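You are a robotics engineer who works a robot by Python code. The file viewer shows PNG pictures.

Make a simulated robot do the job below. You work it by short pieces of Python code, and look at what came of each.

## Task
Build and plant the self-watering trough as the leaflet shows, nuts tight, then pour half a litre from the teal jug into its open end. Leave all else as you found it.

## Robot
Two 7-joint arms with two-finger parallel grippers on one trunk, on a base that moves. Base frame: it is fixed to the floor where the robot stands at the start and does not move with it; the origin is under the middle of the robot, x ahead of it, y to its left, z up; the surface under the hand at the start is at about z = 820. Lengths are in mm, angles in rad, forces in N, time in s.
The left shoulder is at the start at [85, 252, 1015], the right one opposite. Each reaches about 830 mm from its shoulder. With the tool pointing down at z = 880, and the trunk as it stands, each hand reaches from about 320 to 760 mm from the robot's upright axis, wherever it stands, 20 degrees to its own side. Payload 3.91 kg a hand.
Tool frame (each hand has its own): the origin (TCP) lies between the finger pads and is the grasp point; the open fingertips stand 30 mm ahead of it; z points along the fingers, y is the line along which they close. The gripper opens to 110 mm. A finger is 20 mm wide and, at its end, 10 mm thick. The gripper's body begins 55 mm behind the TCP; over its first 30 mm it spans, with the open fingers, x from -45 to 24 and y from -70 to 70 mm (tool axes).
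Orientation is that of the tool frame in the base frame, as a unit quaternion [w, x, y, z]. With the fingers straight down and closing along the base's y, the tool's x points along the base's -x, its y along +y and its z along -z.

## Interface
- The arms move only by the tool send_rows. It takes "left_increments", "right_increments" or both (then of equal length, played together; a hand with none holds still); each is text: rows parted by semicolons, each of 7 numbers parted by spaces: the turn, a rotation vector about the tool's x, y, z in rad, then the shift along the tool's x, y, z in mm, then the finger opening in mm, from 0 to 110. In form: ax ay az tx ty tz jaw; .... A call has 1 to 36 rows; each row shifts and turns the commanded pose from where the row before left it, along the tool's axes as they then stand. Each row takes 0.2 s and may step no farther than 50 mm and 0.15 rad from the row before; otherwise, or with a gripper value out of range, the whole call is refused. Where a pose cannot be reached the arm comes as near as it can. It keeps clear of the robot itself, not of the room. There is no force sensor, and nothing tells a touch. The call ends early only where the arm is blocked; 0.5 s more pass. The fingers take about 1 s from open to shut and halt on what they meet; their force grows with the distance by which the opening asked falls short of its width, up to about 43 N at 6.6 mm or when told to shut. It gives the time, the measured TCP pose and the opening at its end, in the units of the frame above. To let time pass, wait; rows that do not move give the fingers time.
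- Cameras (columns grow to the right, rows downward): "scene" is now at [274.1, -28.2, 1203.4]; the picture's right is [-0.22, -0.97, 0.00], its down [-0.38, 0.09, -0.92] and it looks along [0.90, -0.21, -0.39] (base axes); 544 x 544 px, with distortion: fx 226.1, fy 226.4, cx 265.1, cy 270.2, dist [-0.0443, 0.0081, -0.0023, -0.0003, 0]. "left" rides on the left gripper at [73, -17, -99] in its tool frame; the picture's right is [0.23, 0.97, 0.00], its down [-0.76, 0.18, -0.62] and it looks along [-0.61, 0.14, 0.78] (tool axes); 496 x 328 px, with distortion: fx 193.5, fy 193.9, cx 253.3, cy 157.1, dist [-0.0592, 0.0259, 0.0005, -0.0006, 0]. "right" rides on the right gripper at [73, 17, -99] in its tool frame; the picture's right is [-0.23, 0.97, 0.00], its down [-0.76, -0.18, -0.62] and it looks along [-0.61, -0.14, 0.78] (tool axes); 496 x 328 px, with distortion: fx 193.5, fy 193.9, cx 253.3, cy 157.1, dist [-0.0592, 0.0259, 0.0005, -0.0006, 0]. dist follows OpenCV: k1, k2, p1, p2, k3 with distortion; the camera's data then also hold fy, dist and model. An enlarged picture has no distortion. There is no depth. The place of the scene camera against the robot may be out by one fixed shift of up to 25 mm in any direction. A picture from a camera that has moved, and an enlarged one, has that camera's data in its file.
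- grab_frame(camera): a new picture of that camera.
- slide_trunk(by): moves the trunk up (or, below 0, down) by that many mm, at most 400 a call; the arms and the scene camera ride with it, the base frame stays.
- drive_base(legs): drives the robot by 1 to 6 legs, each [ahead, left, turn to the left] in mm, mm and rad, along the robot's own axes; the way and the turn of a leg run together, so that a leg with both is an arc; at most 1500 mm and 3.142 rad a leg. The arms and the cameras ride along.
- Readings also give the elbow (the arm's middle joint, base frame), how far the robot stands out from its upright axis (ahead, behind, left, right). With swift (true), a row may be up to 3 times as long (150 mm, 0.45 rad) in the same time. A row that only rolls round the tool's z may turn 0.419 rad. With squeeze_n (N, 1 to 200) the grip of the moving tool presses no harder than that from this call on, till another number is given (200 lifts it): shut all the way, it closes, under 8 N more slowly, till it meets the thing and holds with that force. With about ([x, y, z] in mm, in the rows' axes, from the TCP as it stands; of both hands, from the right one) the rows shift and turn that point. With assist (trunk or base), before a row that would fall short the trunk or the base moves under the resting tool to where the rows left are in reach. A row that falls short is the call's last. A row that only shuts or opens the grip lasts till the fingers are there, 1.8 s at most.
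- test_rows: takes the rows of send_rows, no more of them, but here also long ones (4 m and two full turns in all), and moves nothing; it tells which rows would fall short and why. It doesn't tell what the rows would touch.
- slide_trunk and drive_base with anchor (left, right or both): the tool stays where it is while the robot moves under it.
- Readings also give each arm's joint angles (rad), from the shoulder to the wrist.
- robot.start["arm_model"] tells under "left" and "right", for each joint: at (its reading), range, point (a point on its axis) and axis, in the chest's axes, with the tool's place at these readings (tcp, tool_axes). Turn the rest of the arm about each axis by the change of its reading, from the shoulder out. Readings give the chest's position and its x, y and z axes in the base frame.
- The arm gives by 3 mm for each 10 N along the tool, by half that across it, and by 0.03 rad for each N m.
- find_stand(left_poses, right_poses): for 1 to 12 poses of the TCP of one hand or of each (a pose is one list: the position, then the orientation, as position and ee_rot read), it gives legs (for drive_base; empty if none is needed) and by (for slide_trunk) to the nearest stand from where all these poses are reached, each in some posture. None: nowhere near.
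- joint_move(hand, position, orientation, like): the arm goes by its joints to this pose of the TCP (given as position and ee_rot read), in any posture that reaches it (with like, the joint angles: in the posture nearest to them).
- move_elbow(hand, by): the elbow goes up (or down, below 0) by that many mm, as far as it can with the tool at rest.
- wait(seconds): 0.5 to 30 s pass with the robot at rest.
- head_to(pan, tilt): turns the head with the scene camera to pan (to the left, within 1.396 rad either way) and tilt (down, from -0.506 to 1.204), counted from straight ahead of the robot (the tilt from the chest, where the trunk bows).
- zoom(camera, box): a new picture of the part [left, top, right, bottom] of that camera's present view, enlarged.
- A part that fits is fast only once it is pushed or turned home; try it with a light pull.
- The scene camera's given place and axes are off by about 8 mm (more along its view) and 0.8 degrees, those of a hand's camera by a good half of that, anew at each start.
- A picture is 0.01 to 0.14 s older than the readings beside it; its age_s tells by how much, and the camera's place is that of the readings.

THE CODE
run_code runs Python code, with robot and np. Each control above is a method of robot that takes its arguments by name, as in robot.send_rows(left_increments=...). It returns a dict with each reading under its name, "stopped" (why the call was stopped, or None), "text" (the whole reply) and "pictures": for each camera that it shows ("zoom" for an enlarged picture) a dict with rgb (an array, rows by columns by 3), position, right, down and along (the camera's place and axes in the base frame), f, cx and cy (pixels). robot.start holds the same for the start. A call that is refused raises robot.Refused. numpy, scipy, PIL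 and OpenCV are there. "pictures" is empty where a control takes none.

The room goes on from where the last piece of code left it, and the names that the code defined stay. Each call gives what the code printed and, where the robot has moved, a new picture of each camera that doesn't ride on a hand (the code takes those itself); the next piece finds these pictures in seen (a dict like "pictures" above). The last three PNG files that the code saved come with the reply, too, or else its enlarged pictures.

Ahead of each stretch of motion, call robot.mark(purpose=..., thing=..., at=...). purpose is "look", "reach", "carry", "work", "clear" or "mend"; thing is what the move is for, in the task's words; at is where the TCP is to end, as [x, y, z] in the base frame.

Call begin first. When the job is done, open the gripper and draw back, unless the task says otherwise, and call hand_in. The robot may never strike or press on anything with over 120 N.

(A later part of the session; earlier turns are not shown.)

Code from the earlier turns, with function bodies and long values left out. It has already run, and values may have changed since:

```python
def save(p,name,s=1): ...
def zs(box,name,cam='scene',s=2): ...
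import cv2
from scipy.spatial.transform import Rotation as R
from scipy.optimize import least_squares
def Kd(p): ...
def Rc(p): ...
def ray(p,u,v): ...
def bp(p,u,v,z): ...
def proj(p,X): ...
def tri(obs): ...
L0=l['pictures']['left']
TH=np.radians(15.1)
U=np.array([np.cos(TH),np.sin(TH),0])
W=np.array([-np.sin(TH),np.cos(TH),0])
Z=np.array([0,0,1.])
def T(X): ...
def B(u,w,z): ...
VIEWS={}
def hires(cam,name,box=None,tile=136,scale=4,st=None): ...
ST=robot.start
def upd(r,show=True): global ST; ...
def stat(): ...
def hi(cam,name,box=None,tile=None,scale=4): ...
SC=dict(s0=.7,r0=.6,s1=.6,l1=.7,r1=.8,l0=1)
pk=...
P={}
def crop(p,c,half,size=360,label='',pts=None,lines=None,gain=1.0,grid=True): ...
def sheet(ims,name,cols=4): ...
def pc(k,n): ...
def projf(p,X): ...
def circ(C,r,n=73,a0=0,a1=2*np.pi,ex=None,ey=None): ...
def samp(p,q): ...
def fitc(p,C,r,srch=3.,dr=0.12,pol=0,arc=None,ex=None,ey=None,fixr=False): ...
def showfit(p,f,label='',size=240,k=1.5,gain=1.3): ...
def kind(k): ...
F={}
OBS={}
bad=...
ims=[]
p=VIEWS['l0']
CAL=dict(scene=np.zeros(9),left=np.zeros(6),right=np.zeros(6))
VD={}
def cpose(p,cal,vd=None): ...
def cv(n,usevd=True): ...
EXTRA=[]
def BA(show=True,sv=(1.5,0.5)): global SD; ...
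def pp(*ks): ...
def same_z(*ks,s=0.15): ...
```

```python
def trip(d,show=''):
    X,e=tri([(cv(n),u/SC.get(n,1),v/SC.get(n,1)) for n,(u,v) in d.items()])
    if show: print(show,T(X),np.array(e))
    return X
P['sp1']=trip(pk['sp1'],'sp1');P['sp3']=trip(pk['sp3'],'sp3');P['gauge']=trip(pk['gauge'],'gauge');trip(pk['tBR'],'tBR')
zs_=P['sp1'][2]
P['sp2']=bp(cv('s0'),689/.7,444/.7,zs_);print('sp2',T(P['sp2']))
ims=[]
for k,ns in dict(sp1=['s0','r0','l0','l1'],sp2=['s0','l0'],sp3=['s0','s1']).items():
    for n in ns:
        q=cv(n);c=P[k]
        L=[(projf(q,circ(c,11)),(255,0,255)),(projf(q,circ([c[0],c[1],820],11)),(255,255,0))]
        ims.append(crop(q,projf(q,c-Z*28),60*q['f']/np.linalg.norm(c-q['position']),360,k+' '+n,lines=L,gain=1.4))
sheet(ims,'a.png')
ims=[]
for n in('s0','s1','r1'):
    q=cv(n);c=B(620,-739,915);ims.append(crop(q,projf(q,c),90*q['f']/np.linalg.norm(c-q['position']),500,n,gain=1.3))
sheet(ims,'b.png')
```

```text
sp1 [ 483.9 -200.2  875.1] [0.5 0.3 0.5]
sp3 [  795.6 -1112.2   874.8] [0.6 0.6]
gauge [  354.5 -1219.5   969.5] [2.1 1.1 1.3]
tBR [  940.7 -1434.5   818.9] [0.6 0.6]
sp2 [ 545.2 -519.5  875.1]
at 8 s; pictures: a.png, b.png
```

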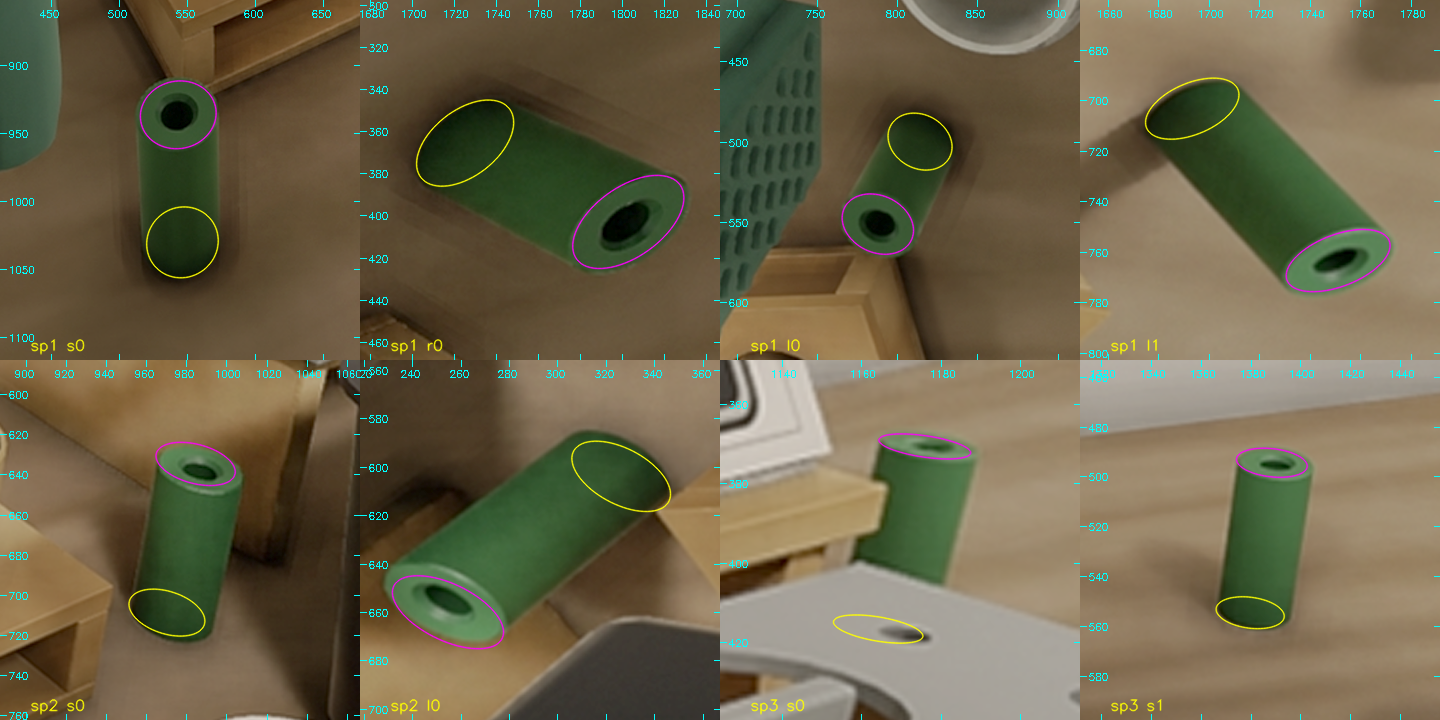

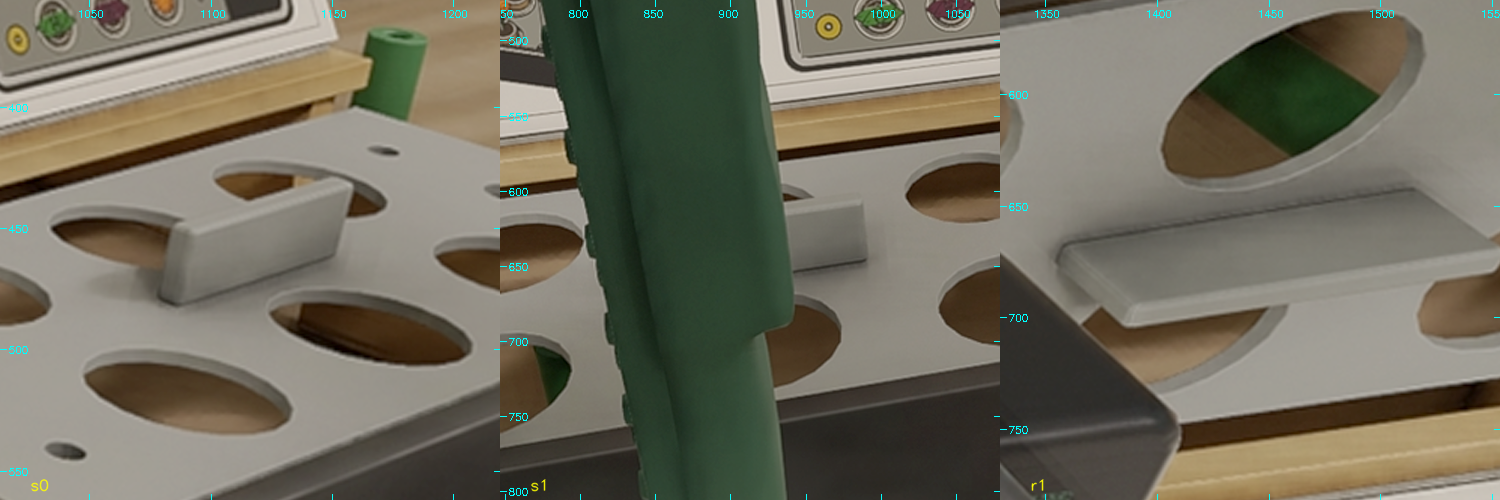

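```python
def top(n,z,u0,u1,w0,w1,s=2,step=20,gain=1.5,draw=None):
    """top-down picture: up = +u, left = +w"""
    q=cv(n) if isinstance(n,str) else n
    us=u1-(np.arange(int((u1-u0)*s))+.5)/s;ws=w1-(np.arange(int((w1-w0)*s))+.5)/s
    X=us[:,None,None]*U+ws[None,:,None]*W+z*Z;m=projf(q,X).astype(np.float32)
    m[((X-q['position'])@q['along'])<1]=-1
    im=cv2.remap(q['rgb'],m[...,0],m[...,1],cv2.INTER_CUBIC);im=(255*(im/255.)**(1/gain)).astype(np.uint8)
    H_,W_=im.shape[:2]
    gu=np.arange(np.ceil(u0/step)*step,u1,step);gw=np.arange(np.ceil(w0/step)*step,w1,step)
    for a in gu:
        y=int((u1-a)*s);cv2.putText(im,str(int(a)),(2,y+4),0,0.35,(0,255,255),1)
        for b in gw: cv2.circle(im,(int((w1-b)*s),y),1,(0,255,255),-1)
    for b in gw[::2 if step*s<45 else 1]: cv2.putText(im,str(int(b)),(int((w1-b)*s)-16,12),0,0.35,(0,255,255),1)
    for L,col in (draw or []):
        t=T(L);cv2.polylines(im,[np.round(np.c_[(w1-t[:,1])*s-.5,(u1-t[:,0])*s-.5]*16).astype(np.int32)],False,col,1,cv2.LINE_AA,4)
    return im
print(trip(dict(s0=(1035,297),s1=(862,393)),'rim BR'),trip(dict(s1=(1068,603),l1=(45,76)),'rim FR'))
ims=[top(n,950,280,560,-1060,-460,1.4) for n in('s0','s1','l1','r1')]
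sheet(ims,'a.png',2)
```

```text
rim BR [ 498.2 -967.6  945.2] [1.6 1.6]
rim FR [ 322.  -971.6  945.7] [0.1 0.1]
[ 733.  -804.4  945.2] [ 564.  -854.1  945.7]
at 8 s; pictures: a.png
```

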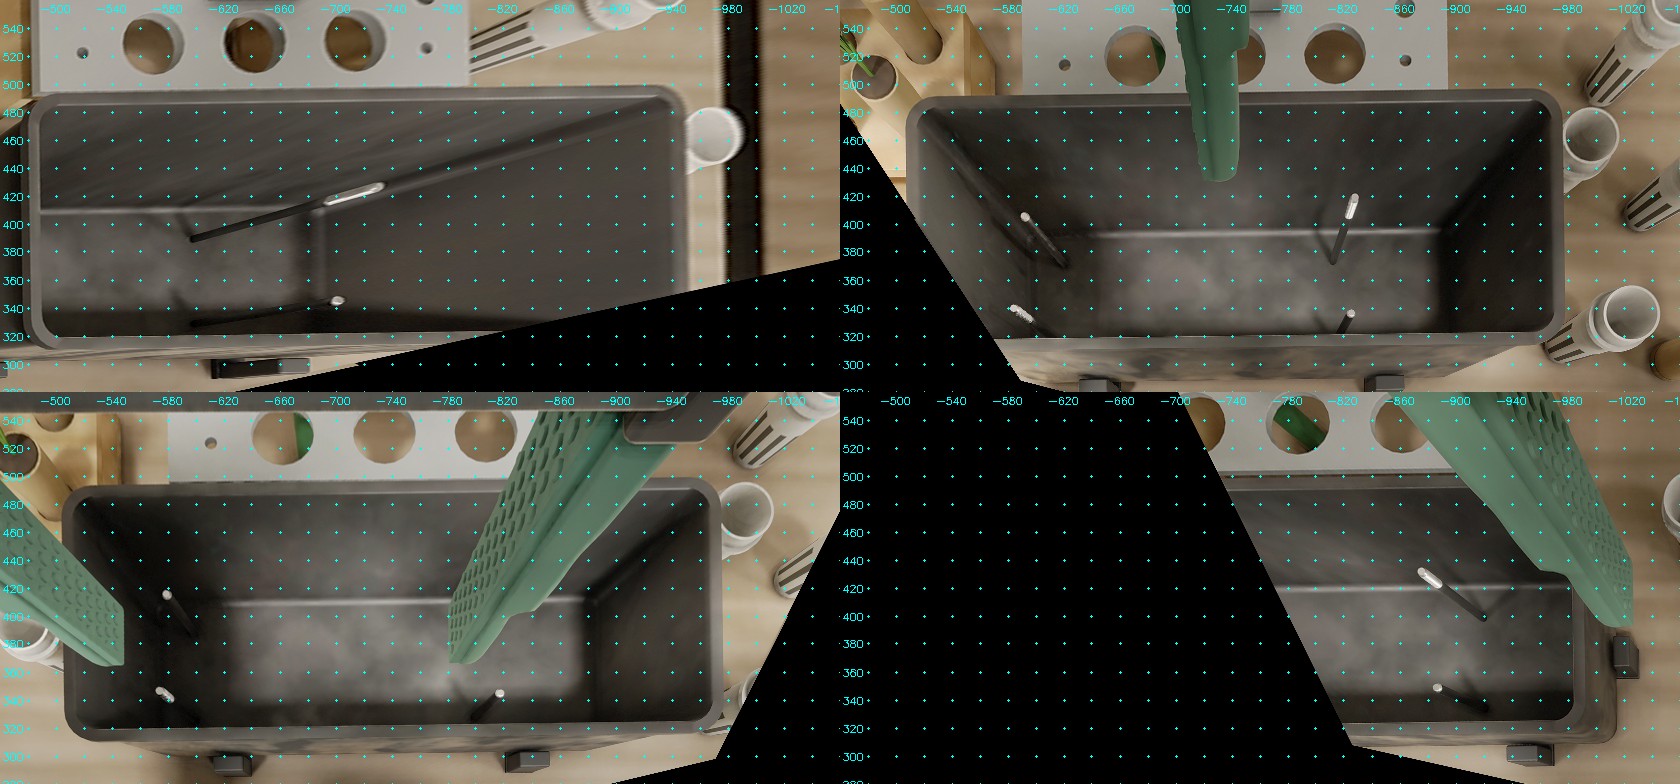

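```python
def frame4(a,b,c,d):  # FL,BL,BR,FR
    C=(P[a]+P[b]+P[c]+P[d])/4;ey=(P[a]+P[b]-P[c]-P[d]);ey[2]=0;ey/=np.linalg.norm(ey);ex=np.cross(ey,Z);C[2]=0
    return C,ex,ey
def rect(fr,x0,x1,y0,y1,z): C,ex,ey=fr; return np.array([C+ex*x+ey*y+Z*z for x,y in[(x0,y0),(x1,y0),(x1,y1),(x0,y1),(x0,y0)]])
TF=frame4('FL','BL','BR','FR');DF=frame4('dFL','dBL','dBR','dFR')
print(T(TF[0]),np.degrees(np.arctan2(T(TF[1])[1],T(TF[1])[0])),T(DF[0]),np.degrees(np.arctan2(T(DF[1])[1],T(DF[1])[0])))
dr=[(rect(TF,-87.5,87.5,-282.5,192.5,939),(255,0,255)),(rect(TF,-96,96,-291,201,939),(255,255,0))]
sheet([top(n,939,280,560,-1060,-460,1.4,draw=dr) for n in('s0','s1','l1','r1')],'a.png',2)
dr=[(rect(DF,-78,78,-175,175,905.6),(255,0,255))]
sheet([top(n,905.6,500,740,-960,-520,1.8,draw=dr) for n in('s0','s1','l1','r1')],'b.png',2)
print(trip(dict(s0=(984/.7,438/.7),s1=(713,581),r1=(980,298),r0=(463,445)),'BR foot')) if 0 else None
trip(dict(s0=(984,438),s1=(713,579),r1=(981,299)),'BR foot')
SC1=dict(SC);
def tripx(d,show=''):
    X,e=tri([(cv(n),u,v) for n,(u,v) in d.items()])
    if show: print(show,T(X),np.array(e))
    return X
tripx(dict(s0=(1155,431),s1=(986,607),r1=(1387,701)),'handle top R')
tripx(dict(s0=(1154,461),s1=(989,647),r1=(1357,669)),'handle bottom R front')
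tripx(dict(s0=(1087,481),r1=(1514,642)),'handle bottom L front')
for z in(830,850,870): print('sp4',z,T(bp(cv('r1'),1465,600,z)))
print(T(cv('l1')['position']),T(bp(cv('l1'),685/.7,544/.7,850)),T(cv('s1')['position']),T(bp(cv('s1'),467/.6,432/.6,850)))
```

```text
[ 410.7 -696.8    0. ] 0.7614552652370519 [ 618.8 -739.     0. ] 0.7864128463911153
BR foot [ 457.4 -841.4  831.7] [0.1 0.2 0.2]
handle top R [ 618.9 -778.1  930.8] [0.2 1.2 1.3]
handle bottom R front [ 615.  -778.2  907.6] [0.9 1.1 1.5]
handle bottom L front [ 614.4 -699.8  907.7] [0.1 0.1]
sp4 830 [ 651.  -652.6  830. ]
sp4 850 [ 631.9 -674.7  850. ]
sp4 870 [ 612.7 -696.8  870. ]
[ 241.7 -703.8 1209.8] [ 638.5 -658.5  850. ] [ 209.7 -755.6 1181.5] [ 656. -657.  850.]
at 8 s; pictures: a.png, b.png
```

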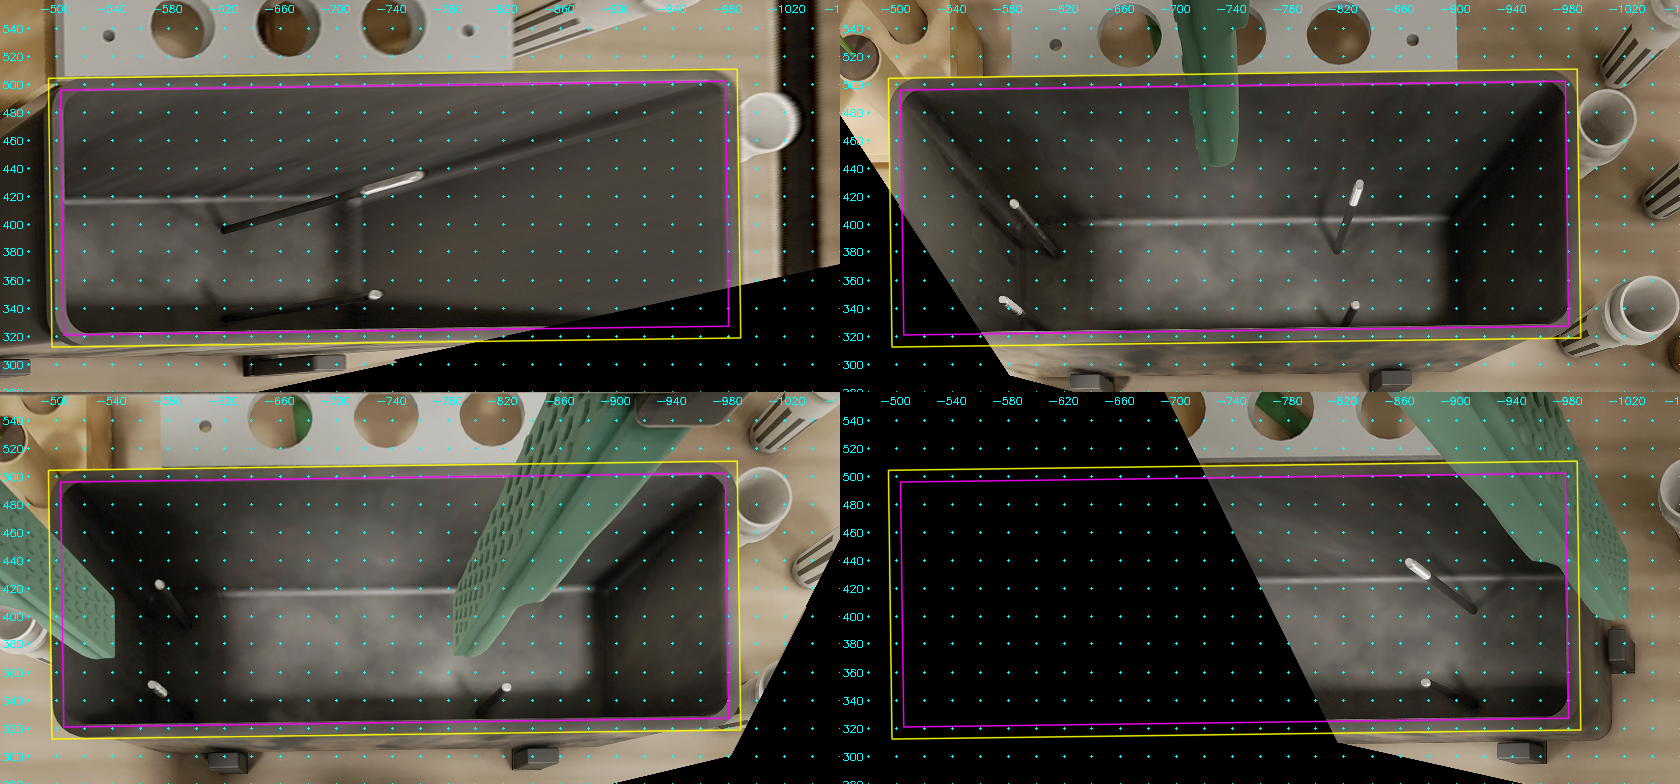

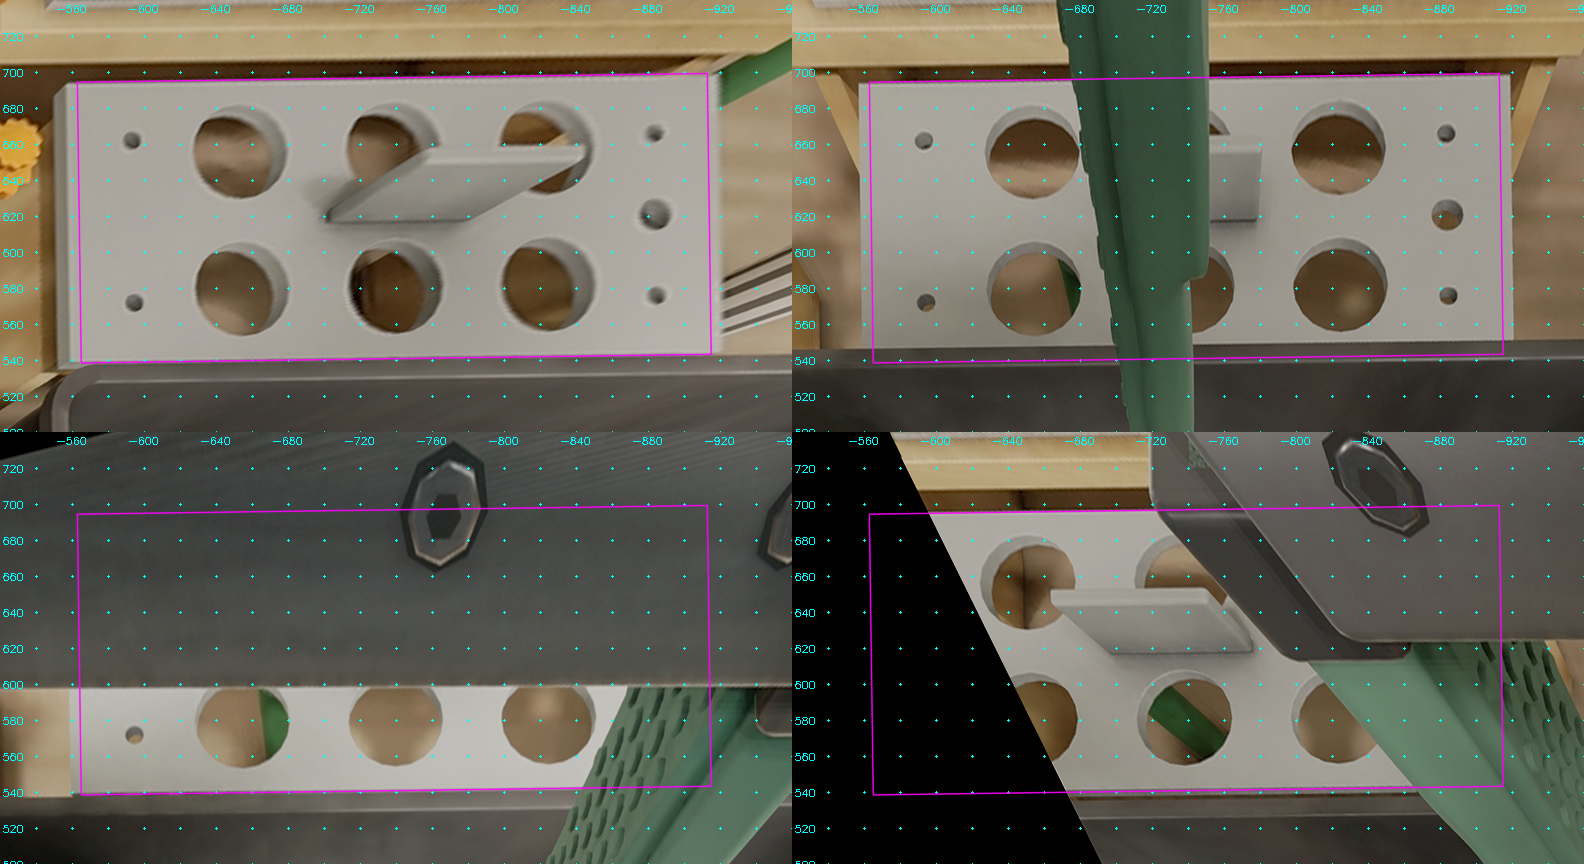

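```python
def ori(yaw=0,tilt=0,roll=0):
    """tool down; yaw (deg, table frame, left +); tilt (deg) fingers lean away from the camera side"""
    R0_=R.from_matrix(np.array([[-1,0,0],[0,1,0],[0,0,-1.]]))
    return R.from_rotvec([0,0,TH+np.radians(yaw)])*R0_*R.from_rotvec([0,-np.radians(tilt),0])*R.from_rotvec([np.radians(roll),0,0])
def wxyz(Ro): q=Ro.as_quat(); return [float(q[3]),float(q[0]),float(q[1]),float(q[2])]
def fromq(q): return R.from_quat([q[1],q[2],q[3],q[0]])
def PL(X,Ro): return [float(a) for a in X]+wxyz(Ro)
print(T(ori(0,25).as_matrix()[:,2]*100))
def fs(l=None,r=None):
    kw={}
    if l: kw['left_poses']=l
    if r: kw['right_poses']=r
    a=robot.find_stand(**kw);return a['text']
studs=[P[k]*[1,1,0]+Z*900 for k in('FL','BL','BR','FR')]
print(fs(r=[PL(B(796,-1112,886),ori(-10))]))
print(fs(l=[PL(B(808,-371,852),ori(10))]))
print(fs(l=[PL(B(808,-371,852),ori(10)),PL(studs[0],ori(0)),PL(studs[1],ori(0)),PL(B(624,-141,852),ori(30)),PL(B(484,-200,886),ori(30))],r=[PL(B(796,-1112,886),ori(-10)),PL(studs[2],ori(0)),PL(studs[3],ori(0))]))
for u in(850,900,950,1000): print(u,fs(r=[PL(B(u,-980,886),ori(0))]))
```

```text
[ 42.3  -0.  -90.6]
legs: [[225.0, -75.0, 0.0], [0.0, 0.0, 0.262]]
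by: 100.0
legs: [[225.0, 75.0, 0.0], [0.0, 0.0, -0.262]]
by: 100.0
legs: None
by: None
850 legs: [[150.0, -75.0, 0.0], [0.0, 0.0, 1.047]]
by: 100.0
900 legs: [[150.0, -150.0, 0.0], [0.0, 0.0, 1.047]]
by: 100.0
950 legs: [[150.0, -150.0, 0.0], [0.0, 0.0, 1.047]]
by: 100.0
1000 legs: None
by: None
at 8 s; pictures: scene
```

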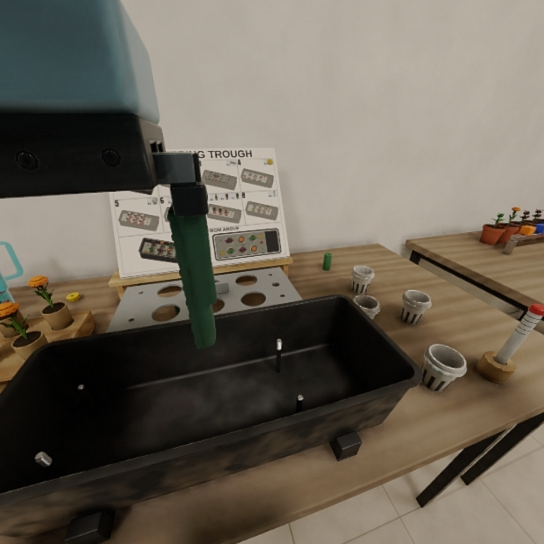

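```python
AM=robot.start['arm_model']
def rod(a,t):
    K=np.array([[0,-a[2],a[1]],[a[2],0,-a[0]],[-a[1],a[0],0]]);return np.eye(3)+np.sin(t)*K+(1-np.cos(t))*K@K
AX={s:np.array(AM[s]['axis'])/np.linalg.norm(AM[s]['axis'],axis=1)[:,None] for s in AM};PT={s:np.array(AM[s]['point']) for s in AM};RG={s:np.array(AM[s]['range']) for s in AM}
def fk(s,q,full=False):
    m=AM[s];Rm=np.eye(3);t=np.zeros(3);pts=[];axs=[]
    for i in range(7):
        pts.append(Rm@PT[s][i]+t);axs.append(Rm@AX[s][i])
        Ri=rod(AX[s][i],q[i]-m['at'][i]);t=t+Rm@(PT[s][i]-Ri@PT[s][i]);Rm=Rm@Ri
    X=Rm@np.array(m['tcp'])+t;Ro=Rm@np.array(m['tool_axes']).T
    return (X,Ro,np.array(pts),np.array(axs)) if full else (X,Ro)
def chest(st=None):
    st=st or ST;return np.array(st['chest position']),R.from_matrix(np.array(st['chest axes']).T).as_matrix()
def ik(s,X,Ro,q0,ch=None,it=60,center=0.0):
    co,cR=ch or chest();Xc=cR.T@(np.array(X)-co);Rc_=cR.T@Ro.as_matrix();q=np.array(q0,float);lo,hi_=RG[s].T
    for k in range(it):
        x,Rm,pts,axs=fk(s,q,True);e=np.r_[(Xc-x)/300,R.from_matrix(Rc_@Rm.T).as_rotvec()]
        J=np.vstack([np.cross(axs,x-pts).T/300,axs.T])
        Ji=J.T@np.linalg.inv(J@J.T+1e-3*np.eye(6));dq=Ji@e
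        if center and k<it-10:
            g=1/np.maximum(q-lo,0.05)**2-1/np.maximum(hi_-q,0.05)**2
            n=(np.eye(7)-np.linalg.pinv(J)@J)@g;dq+=n*min(center,0.08/(np.linalg.norm(n)+1e-9))
        dq*=min(1,0.4/(np.abs(dq).max()+1e-9));q=np.clip(q+dq,lo,hi_)
        if not center and np.abs(e).max()<1e-4: break
    x,Rm,pts,axs=fk(s,q,True)
    return q,np.linalg.norm(Xc-x)+300*np.linalg.norm(R.from_matrix(Rc_@Rm.T).as_rotvec()),co+cR@pts[3]
for s in('left','right'):
    co,cR=chest();x,Rm,pts,axs=fk(s,ST[s+'_joint angles'],True);print(co+cR@x,ST[s+'_position'],co+cR@pts[3],ST[s+'_elbow'],np.linalg.norm(pts[3]-pts[1]),np.linalg.norm(pts[5]-pts[3]),np.linalg.norm(x-pts[5]))
np.set_printoptions(precision=2)
def chk(s,name,X,Ro,ch=None,q0=None):
    q,e,el=ik(s,X,Ro,q0 if q0 is not None else ST[s+'_joint angles'],ch,center=0.05);m=np.minimum(q-RG[s][:,0],RG[s][:,1]-q)
    print(s[0],name,'err %.0f'%e,q,'margin %.2f j%d'%(m.min(),m.argmin()+1),'elbow',np.round(T(el)))
    return q
for k in('FL','BL','BR','FR'):
    for z in(900,1010): chk('left',k+str(z),P[k]*[1,1,0]+Z*z,ori(0))
for k in('FL','BL','BR','FR'):
    for z in(900,1010): chk('right',k+str(z),P[k]*[1,1,0]+Z*z,ori(0))
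chk('left','sp1',B(484,-200,886),ori(0));chk('left','sp2',B(545,-520,886),ori(0));chk('left','sp4',B(640,-666,886),ori(0));chk('right','deck',B(619,-739,940),ori(90));chk('right','deck',B(619,-739,940),ori(-90))
np.set_printoptions(precision=1)
```

```text
[ 480.2 -581.8 1114.4] [481.0, -581.2, 1113.8] [ 425.3 -314.9 1159.7] [428.6, -314.9, 1158.4] 334.1404784560746 308.63924008374465 190.06183204424835
[  608.4 -1009.5  1147. ] [610.2, -1007.6, 1146.3] [  377.9 -1178.5  1220. ] [379.4, -1177.2, 1220.5] 334.14613626938495 308.5946188369873 190.0044736315438
l FL900 err 0 [ 2.42  0.78 -1.59  2.18 -1.35  1.6  -1.74] margin 0.33 j4 elbow [ 282. -255. 1076.]
l FL1010 err 0 [ 2.63  0.74 -1.51  2.03 -1.1   1.74 -1.8 ] margin 0.27 j6 elbow [ 270. -266. 1134.]
l BL900 err 0 [ 2.42  0.67 -1.65  1.84 -1.37  1.59 -1.99] margin 0.42 j6 elbow [ 302. -283. 1079.]
l BL1010 err 0 [ 2.63  0.63 -1.62  1.7  -1.18  1.73 -2.05] margin 0.28 j6 elbow [ 290. -297. 1140.]
l BR900 err 0 [ 2.4  -0.17 -1.63  1.15 -1.33  1.57 -1.84] margin 0.23 j2 elbow [ 348. -553. 1083.]
l BR1010 err 0 [ 2.61 -0.22 -1.6   0.97 -1.15  1.7  -1.94] margin 0.18 j2 elbow [ 322. -569. 1147.]
l FR900 err 0 [ 2.43 -0.11 -1.6   1.51 -1.32  1.53 -1.53] margin 0.29 j2 elbow [ 350. -534. 1095.]
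l FR1010 err 0 [ 2.62 -0.13 -1.5   1.36 -1.14  1.67 -1.62] margin 0.27 j2 elbow [ 326. -539. 1158.]
r FL900 err 492 [-0.74  2.57  1.57  1.79  1.78 -1.5   1.89] margin 0.00 j2 elbow [  324. -1127.  1081.]
r FL1010 err 478 [-0.45  2.57  1.56  1.66  2.08 -1.48  1.73] margin 0.00 j2 elbow [  293. -1127.  1161.]
r BL900 err 525 [-0.78  2.57  1.56  1.56  1.76 -1.54  1.66] margin 0.00 j2 elbow [  326. -1127.  1070.]
r BL1010 err 523 [-0.54  2.57  1.56  1.45  1.99 -1.57  1.55] margin 0.00 j2 elbow [  306. -1127.  1136.]
r BR900 err 14 [-0.77  2.57  1.55  1.78  1.74 -1.62  1.24] margin 0.00 j2 elbow [  326. -1127.  1070.]
r BR1010 err 45 [-0.55  2.57  1.57  1.65  1.95 -1.74  1.18] margin 0.00 j2 elbow [  307. -1127.  1134.]
r FR900 err 0 [-0.71  2.5   1.54  2.12  1.8  -1.57  1.49] margin 0.06 j2 elbow [  312. -1146.  1085.]
r FR1010 err 0 [-0.45  2.53  1.56  1.98  2.07 -1.66  1.39] margin 0.03 j2 elbow [  288. -1138.  1158.]
l sp1 err 0 [ 2.28  1.19 -1.53  1.39 -1.56  1.71 -2.94] margin 0.06 j7 elbow [ 180. -170. 1032.]
l sp2 err 0 [ 2.38  0.58 -1.69  1.45 -1.41  1.58 -2.29] margin 0.43 j6 elbow [ 320. -309. 1070.]
l sp4 err 0 [ 2.29 -0.19 -1.62  0.27 -1.48  1.65 -2.69] margin 0.21 j2 elbow [ 352. -558. 1048.]
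r deck err 393 [-0.76  2.57  1.55  1.06  1.75 -1.67 -0.61] margin 0.00 j2 elbow [  325. -1127.  1075.]
r deck err 393 [-0.76  2.57  1.55  1.06  1.75 -1.67  2.53] margin 0.00 j2 elbow [  325. -1127.  1075.]
at 8 s; pictures: none, as the robot has not moved
```

```python
robot.mark(purpose='reach',thing='spacers (trunk to working height)',at=ST['left_position'])
r=upd(robot.slide_trunk(by=140,anchor='both'));print(r['text'])
```

```text
t 11.1 stop None base [ -48.7 -721.7] 0.0055 trunk [-415.0, 99.0] chest [  -8.3 -720.7 1160.5]
  left [ 313.1 -686.9 1111.8] [-0.001, -0.134, 0.991, 0.001] 109.9 [2.22, 0.326, -1.311, 1.97, -1.255, 1.787, -1.438] elb [ 324.2 -386.6 1228.2]
  right [  326.3 -1132.7  1144.5] [0.0, -0.135, 0.991, 0.0] 110.1 [0.393, 2.033, 0.33, 1.998, 2.103, -1.609, 0.527] elb [   50.8 -1264.9  1307.2]
time_s: 11.1
left_position: [481.2, -581.6, 1111.8]
left_ee_rot: [-0.001, -0.134, 0.991, 0.001]
left_opening: 109.9
left_joint angles: [2.22, 0.326, -1.311, 1.97, -1.255, 1.787, -1.438]
left_elbow: [413.7, -288.8, 1228.2]
right_position: [610.1, -1008.6, 1144.5]
right_ee_rot: [0.0, -0.135, 0.991, 0.0]
right_opening: 110.1
right_joint angles: [0.393, 2.033, 0.33, 1.998, 2.103, -1.609, 0.527]
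right_elbow: [378.6, -1208.0, 1307.2]
trunk travel left (down, up): [-415.0, 99.0]
robot x, y, heading: [141.0, -709.5, 0.269]
stands out: [447.0, 285.0, 394.0, 625.0]
chest position: [179.7, -698.0, 1160.5]
chest axes: [[0.8718, 0.2409, -0.4266], [-0.2664, 0.9639, 0.0], [0.4112, 0.1137, 0.9044]]
head pan, tilt: [-0.267, 0.515]
at 11 s; pictures: scene
```

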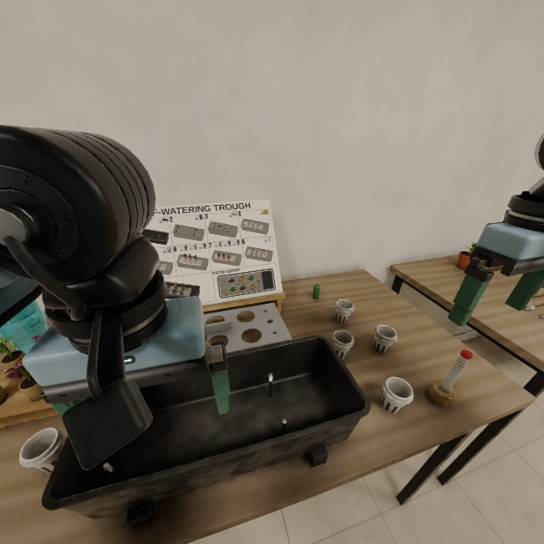

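```python
np.set_printoptions(precision=4)
print(seen['scene']['along'],T(seen['scene']['position']))
# nominal hand-camera mounts from readings
for n in('l0','l1','r0','r1'):
    p=VIEWS[n];s=p['cam'];Ro=fromq(p['st'][s+'_ee_rot']).as_matrix()
    print(n,Ro.T@(p['position']-np.array(p['st'][s+'_position'])),(Ro.T@Rc(p)).T.ravel())
np.set_printoptions(precision=1)
def planeview(q,O,ex,ey,x0,x1,y0,y1,s=5,step=10,gain=1.5):
    xs=x0+(np.arange(int((x1-x0)*s))+.5)/s;ys=y0+(np.arange(int((y1-y0)*s))+.5)/s
    X=O+xs[None,:,None]*ex+ys[:,None,None]*ey;m=projf(q,X).astype(np.float32)
    im=cv2.remap(q['rgb'],m[...,0],m[...,1],cv2.INTER_CUBIC);im=(255*(im/255.)**(1/gain)).astype(np.uint8)
    gx=np.arange(np.ceil(x0/step)*step,x1,step);gy=np.arange(np.ceil(y0/step)*step,y1,step)
    for b in gy:
        cv2.putText(im,str(int(b)),(2,int((b-y0)*s)+4),0,0.35,(0,255,255),1)
        for a in gx: cv2.circle(im,(int((a-x0)*s),int((b-y0)*s)),1,(0,255,255),-1)
    for a in gx[::2 if step*s<35 else 1]: cv2.putText(im,str(int(a)),(int((a-x0)*s)-10,12),0,0.35,(0,255,255),1)
    return im
ims=[]
for n in('s0','s1','l1'):
    st=VIEWS[n]['st'];Ro=fromq(st['left_ee_rot']).as_matrix();O=np.array(st['left_position'])+Ro[:,0]*10
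    ims.append(planeview(cv(n),O,-Ro[:,1],Ro[:,2],10,100,-90,45,6))
sheet(ims,'a.png')
```

```text
[ 0.8706  0.0021 -0.4921] [ 173.7281 -751.5044 1335.9   ]
l0 [ 75.1695 -16.5506 -98.8506] [ 0.2269  0.9738  0.0014 -0.7615  0.1782 -0.6232 -0.6072  0.1402  0.7821]
l1 [ 72.2072 -16.5218 -98.3523] [ 0.2265  0.974   0.0037 -0.76    0.179  -0.6249 -0.6093  0.1387  0.7806]
r0 [ 72.7027  17.1    -98.7456] [-0.2271  0.9739  0.0002 -0.7622 -0.1777 -0.6224 -0.6061 -0.1415  0.7827]
r1 [ 74.2545  16.2822 -98.9517] [-0.227   0.974   0.0011 -0.762  -0.177  -0.6229 -0.6065 -0.1422  0.7822]
at 11 s; pictures: a.png
```

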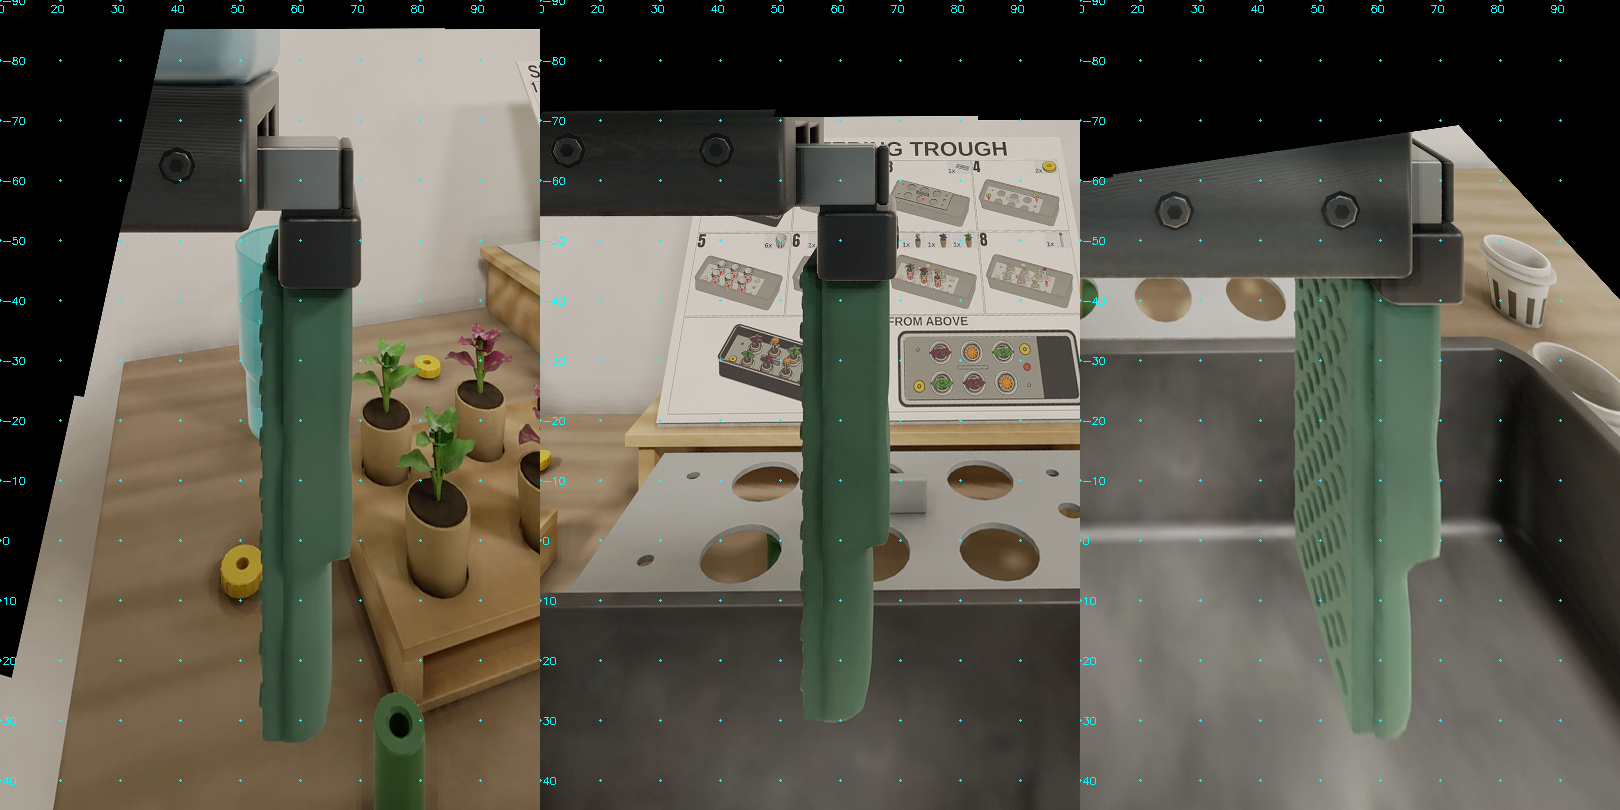

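```python
np.set_printoptions(precision=3)
for a,b in(('l0','r0'),('l1','r1')):
    A_,B_=VIEWS[a],VIEWS[b];print(Rc(A_).T@(B_['position']-A_['position']),R.from_matrix(Rc(A_).T@Rc(B_)).as_rotvec()*1000)
np.set_printoptions(precision=1)
g=robot.grab_frame(camera='left');print(g['text'])
print(robot.test_rows(left_increments='0 0 0 -100 100 50 60; 0 0 0.3 -100 100 50 60')['text'])
```

```text
[-404.914  -43.986  -75.83 ] [   1.313 -282.953  357.513]
[-403.918  -45.813  -78.078] [   1.808 -283.944  356.123]
taken
every row is in reach
at 11 s; pictures: scene
```

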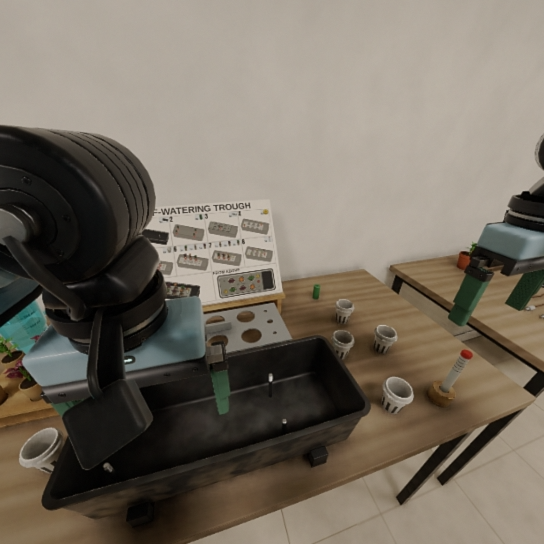

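```python
trip(dict(s0=(595,433),s1=(84,511),r0=(831,427)),'pot FR')
trip(dict(s0=(530,387),s1=(157,431)),'pot BR')
trip(dict(s0=(410,500),r0=(1026,358)),'pot FL')
trip(dict(s0=(605,357),s1=(33,428)),'flower FR')
trip(dict(s0=(535,318),s1=(115,358)),'flower BR')
trip(dict(s0=(659,490),r0=(764,369)),'rack FR')
trip(dict(s0=(382,610),r0=(1040,288)),'rack FL')
sheet([top(n,z,500,800,-520,-100,1.9,gain=1.3) for n,z in(('s0',895),('r0',895),('s0',965),('s1',895))],'a.png',2)
```

```text
pot FR [ 565.3 -429.   902.2] [0.5 1.  0.6]
pot BR [ 651.3 -428.6  901.6] [0.2 0.2]
pot FL [ 559.3 -257.8  905.6] [0.3 0.3]
flower FR [ 567.5 -431.5  969.7] [0.2 0.2]
flower BR [ 652.2 -429.2  970.4] [0.1 0.1]
rack FR [ 518.7 -467.8  852. ] [10.8 10.8]
rack FL [ 526.5 -219.9  859.1] [1.6 1.6]
at 11 s; pictures: a.png
```

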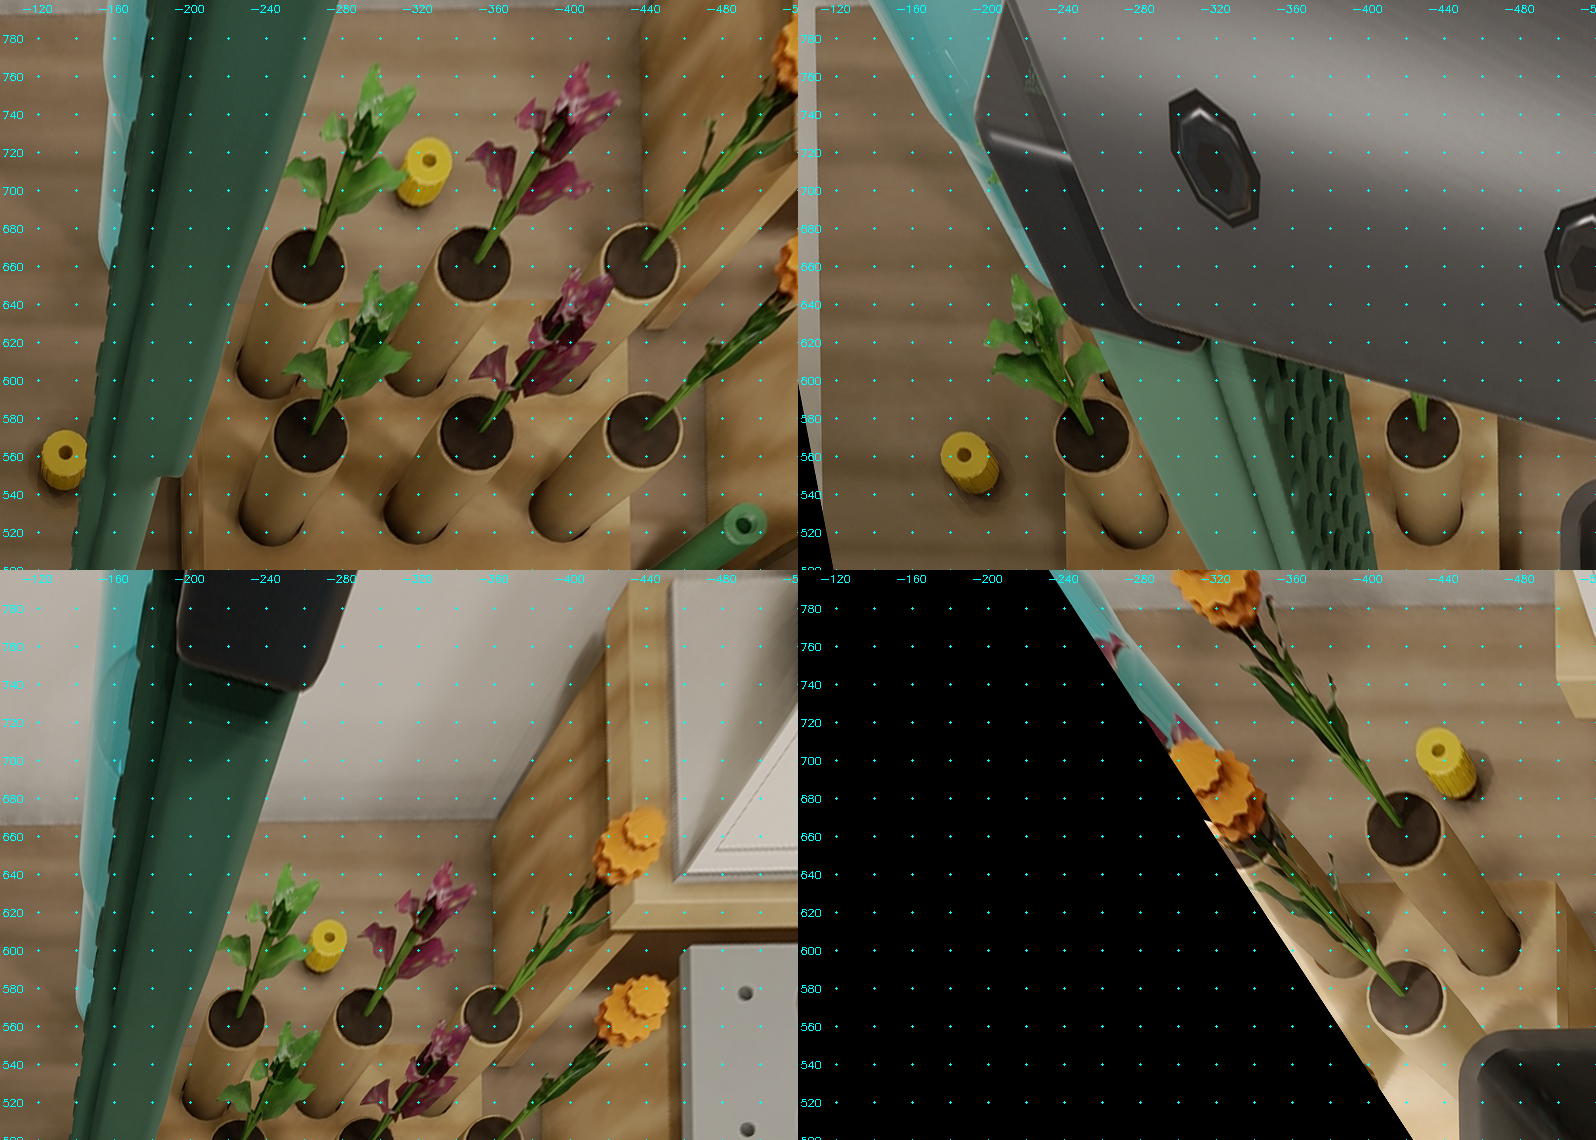

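```python
from scipy.spatial.transform import Slerp
CMD={};JAW=dict(left=110.,right=110.)
def sync(*ss):
    for s in ss or('left','right'): CMD[s]=(np.array(ST[s+'_position'],float),fromq(ST[s+'_ee_rot']))
sync()
def wp(X=None,Ro=None,v=220,r=40,jaw=None,w=0.65): return dict(X=X,R=Ro,v=v,r=r,jaw=jaw,w=w)
def plan(s,wps,acc=600.,start=None,jaw0=None):
    X0,R0_=start or CMD[s];Xs=[np.array(X0,float)];Rs=[R0_];js=[];j=JAW[s] if jaw0 is None else jaw0
    for w in wps:
        Xs.append(np.array(w['X'],float) if w['X'] is not None else Xs[-1]);Rs.append(w['R'] if w['R'] is not None else Rs[-1])
        j=w['jaw'] if w['jaw'] is not None else j;js.append(j)
    n=len(wps);rv=[(Rs[i].inv()*Rs[i+1]).as_rotvec() for i in range(n)]
    Ls=[max(np.linalg.norm(Xs[i+1]-Xs[i]),np.linalg.norm(rv[i])*wps[i]['v']/wps[i]['w'],1e-6) for i in range(n)]
    def at(i,t): return Xs[i]+(Xs[i+1]-Xs[i])*t,Rs[i]*R.from_rotvec(rv[i]*t)
    rb=[0]+[min(wps[i]['r'],Ls[i]*0.5,Ls[i+1]*0.5) for i in range(n-1)]+[0]
    D=[]
    for i in range(n):
        a,b=rb[i]/Ls[i],1-rb[i+1]/Ls[i]
        for t in np.linspace(a,b,max(3,int(Ls[i]*(b-a)/4))): D.append((*at(i,t),i))
        if rb[i+1]>0:
            c=rb[i+1]/Ls[i+1]
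            for t in np.linspace(0,1,14)[1:-1]:
                (x1,r1),(x2,r2)=at(i,b+(1-b)*t),at(i+1,c*t)
                D.append((x1+(x2-x1)*t,r1*R.from_rotvec((r1.inv()*r2).as_rotvec()*t),i if t<.5 else i+1))
    DX=np.array([d[0] for d in D]);DR=R.concatenate([d[1] for d in D]);seg=np.array([d[2] for d in D])
    vv=np.array([wps[i]['v'] for i in seg],float);ww=np.array([wps[i]['w'] for i in seg],float)
    ds=np.maximum(np.maximum(np.linalg.norm(np.diff(DX,axis=0),axis=1),(DR[:-1].inv()*DR[1:]).magnitude()*(vv/ww)[1:]),1e-7)
    v=vv.copy();v[0]=min(v[0],15);v[-1]=min(v[-1],10)
    for i in range(1,len(v)): v[i]=min(v[i],np.sqrt(v[i-1]**2+2*acc*ds[i-1]))
    for i in range(len(v)-2,-1,-1): v[i]=min(v[i],np.sqrt(v[i+1]**2+2*acc*ds[i]))
    t=np.r_[0,np.cumsum(2*ds/(v[1:]+v[:-1]))];N=max(1,int(np.ceil(t[-1]/0.2-0.05)));ts=np.minimum(np.arange(1,N+1)/N*t[-1],t[-1])
    RR=Slerp(t,DR)(ts)
    return [(np.array([np.interp(a,t,DX[:,k]) for k in range(3)]),RR[i],js[seg[min(np.searchsorted(t,a),len(t)-1)]]) for i,a in enumerate(ts)]
def hold(s,n,last=None,jaw=None):
    X,Ro,j=last or (*CMD[s],JAW[s]);return [(X,Ro,j if jaw is None else jaw)]*n
def torows(start,ps):
    X,Ro=start;out=[]
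    for X1,R1,j in ps:
        a=np.round((Ro.inv()*R1).as_rotvec(),5);t=np.round(Ro.inv().apply(X1-X),3)
        out.append(' '.join('%.5f'%k for k in a)+' '+' '.join('%.3f'%k for k in t)+' %.1f'%j)
        X=X+Ro.apply(t);Ro=Ro*R.from_rotvec(a)
    return '; '.join(out),(X,Ro)
def err(s):
    X,Ro=CMD[s];return T(np.array(ST[s+'_position'])-X),T((fromq(ST[s+'_ee_rot'])*Ro.inv()).as_rotvec())*1000
def test(left=None,right=None):
    d={s:p for s,p in(('left',left),('right',right)) if p};n=max(len(p) for p in d.values())
    d={s:p+hold(s,n-len(p),p[-1]) for s,p in d.items()};k=-(-n//36)
    idx=list(range(n-1,-1,-k))[::-1]
    return robot.test_rows(**{s+'_increments':torows(CMD[s],[p[i] for i in idx])[0] for s,p in d.items()})['text']
def run(left=None,right=None,check=True,**kw):
    d={s:p for s,p in(('left',left),('right',right)) if p};n=max(len(p) for p in d.values())
    if check:
        tx=test(left,right)
        if 'every row is in reach' not in tx: raise RuntimeError(tx)
    d={s:p+hold(s,n-len(p),p[-1]) for s,p in d.items()}
    for a in range(0,n,36):
        tr={s:torows(CMD[s],p[a:a+36]) for s,p in d.items()}
        r=upd(robot.send_rows(**{s+'_increments':t[0] for s,t in tr.items()},**kw),False)
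        for s in d: CMD[s]=tr[s][1];JAW[s]=d[s][min(a+36,n)-1][2]
        extra=[l for l in r['text'].split('\n') if l.split(':')[0] not in robot.start]
        if extra: print('NOTE',extra)
        if r['stopped'] or any(np.linalg.norm(err(s)[0])>8 for s in d):
            stat();print([err(s) for s in d]);raise RuntimeError('stopped/short: %s'%r['stopped'])
    for s in d: print('t%.1f'%r['time_s'],s,n,'rows',T(r[s+'_position']),'err',*err(s),'open',r[s+'_opening'],r[s+'_joint angles'])
    return r
def mk(purpose,thing,X): robot.mark(purpose=purpose,thing=thing,at=[round(float(a),1) for a in X])
def basepose(): x,y,h=ST['robot x, y, heading'];return T([x,y,0])[:2],h-TH
def legto(u,w,h=0):
    (u0,w0),h0=basepose();dh=h-h0;a=h0+dh/2;d=np.array([u-u0,w-w0])/np.sinc(dh/2/np.pi)
    return [float(np.cos(a)*d[0]+np.sin(a)*d[1]),float(-np.sin(a)*d[0]+np.cos(a)*d[1]),float(dh)]
def drive(u,w,h=0,**kw):
    r=upd(robot.drive_base(legs=[legto(u,w,h)],**kw));sync()
    extra=[l for l in r['text'].split('\n') if l.split(':')[0] not in robot.start]
    if extra: print('NOTE',extra)
    return r
def chest_at(u,w,h=0):
    co,cR=chest();(u0,w0),h0=basepose();Rz=R.from_rotvec([0,0,h-h0]).as_matrix()
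    return Rz@(co-B(u0,w0,0))+B(u,w,0),Rz@cR
np.set_printoptions(precision=2)
qA=[2.1,0.6,-1.6,0.9,1.8,-1.6,0.5]
ch=chest_at(140,-760)
for z in(886,1080): qq=chk('right','sp3',B(796,-1112,z),ori(-5),ch,qA)
chk('left','sp2',B(545,-520,886),ori(15),ch)
ch=chest_at(45,-650)
for z in(896,1020):
    for k in('FL','BL','FR','BR'): chk('left',k,P[k]*[1,1,0]+Z*z,ori(0),ch)
    chk('right','BR',P['BR']*[1,1,0]+Z*z,ori(0),ch,qA)
chk('left','sp4',B(640,-666,886),ori(0),ch);chk('right','deck',B(619,-739,940),ori(90),ch,qA);chk('right','deck in',B(411,-697,925),ori(90),ch,qA)
np.set_printoptions(precision=1)
X=B(545-189,-520+38,1060)
mk('reach','spacer',P['sp2']+Z*10)
run(left=plan('left',[wp(X,ori(15),jaw=50)]))
mk('look','trough and parts',X)
r=upd(robot.head_to(pan=0,tilt=0.95));print(r['head pan, tilt'])
```

```text
r sp3 err 0 [ 1.84  0.56 -1.45  0.82  1.44 -1.49  0.35] margin 0.51 j6 elbow [  493. -1162.  1104.]
r sp3 err 0 [ 2.29  0.52 -1.8   0.75  1.8  -1.68  0.31] margin 0.32 j6 elbow [  493. -1150.  1228.]
l sp2 err 0 [ 1.87  0.98 -1.66  2.16 -1.75  1.45 -1.68] margin 0.35 j4 elbow [ 406. -248. 1119.]
l FL err 0 [ 2.    0.54 -1.8   2.32 -1.74  1.41 -1.34] margin 0.19 j4 elbow [ 404. -252. 1141.]
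l BL err 0 [ 2.    0.54 -1.76  2.03 -1.67  1.4  -1.64] margin 0.48 j4 elbow [ 404. -252. 1142.]
l FR err 0 [ 1.82 -0.34 -1.61  1.44 -1.76  1.57 -1.37] margin 0.06 j2 elbow [ 401. -536. 1091.]
l BR err 0 [ 1.85 -0.35 -1.6   1.14 -1.71  1.53 -1.65] margin 0.06 j2 elbow [ 402. -538. 1104.]
r BR err 0 [ 1.91  0.83 -1.66  2.12  1.42 -1.46  1.3 ] margin 0.39 j4 elbow [  348. -1127.  1124.]
l FL err 0 [ 2.29  0.56 -1.62  2.33 -1.34  1.48 -1.39] margin 0.18 j4 elbow [ 391. -246. 1231.]
l BL err 0 [ 2.28  0.55 -1.68  2.04 -1.36  1.5  -1.67] margin 0.48 j4 elbow [ 393. -249. 1227.]
l FR err 0 [ 2.22 -0.34 -1.57  1.44 -1.37  1.53 -1.37] margin 0.06 j2 elbow [ 401. -535. 1216.]
l BR err 0 [ 2.17 -0.34 -1.56  1.14 -1.42  1.59 -1.65] margin 0.06 j2 elbow [ 403. -538. 1199.]
r BR err 0 [ 2.25  0.83 -1.66  2.13  1.75 -1.56  1.29] margin 0.39 j4 elbow [  343. -1128.  1208.]
l sp4 err 0 [ 1.92 -0.04 -1.68  0.88 -1.57  1.43 -2.22] margin 0.36 j2 elbow [ 433. -441. 1119.]
r deck err 0 [ 2.02  0.33 -1.66  1.33  1.6  -1.49 -0.57] margin 0.52 j6 elbow [ 428. -980. 1154.]
r deck in err 0 [ 2.05  0.4  -1.73  2.1   1.53 -1.43  0.13] margin 0.41 j4 elbow [  422. -1002.  1160.]
NOTE ["left joints allow a turn about the tool's z of: [1.222, -4.712]"]
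t12.8 left 7 rows [ 356.2 -481.9 1061.8] err [0.2 0.1 1.8] [-2.   0.  -3.4] open 49.8 [2.096, 0.956, -1.367, 2.135, -1.372, 1.773, -1.684]
t 14.1 stop None base [ -48.7 -721.7] 0.0055 trunk [-415.0, 99.0] chest [ -10.5 -719.8 1164.3]
  left [ 356.1 -482.3 1062.2] [0.001, -0.257, 0.966, -0.001] 49.8 [2.098, 0.955, -1.368, 2.136, -1.372, 1.773, -1.682] elb [ 220.1 -210.9 1184.3]
  right [  325.2 -1131.4  1145.9] [0.001, -0.135, 0.991, 0.0] 110.1 [0.379, 2.032, 0.328, 2.002, 2.098, -1.599, 0.527] elb [   45.2 -1265.1  1310.4]
[0.002, 0.949]
at 14 s; pictures: scene
```

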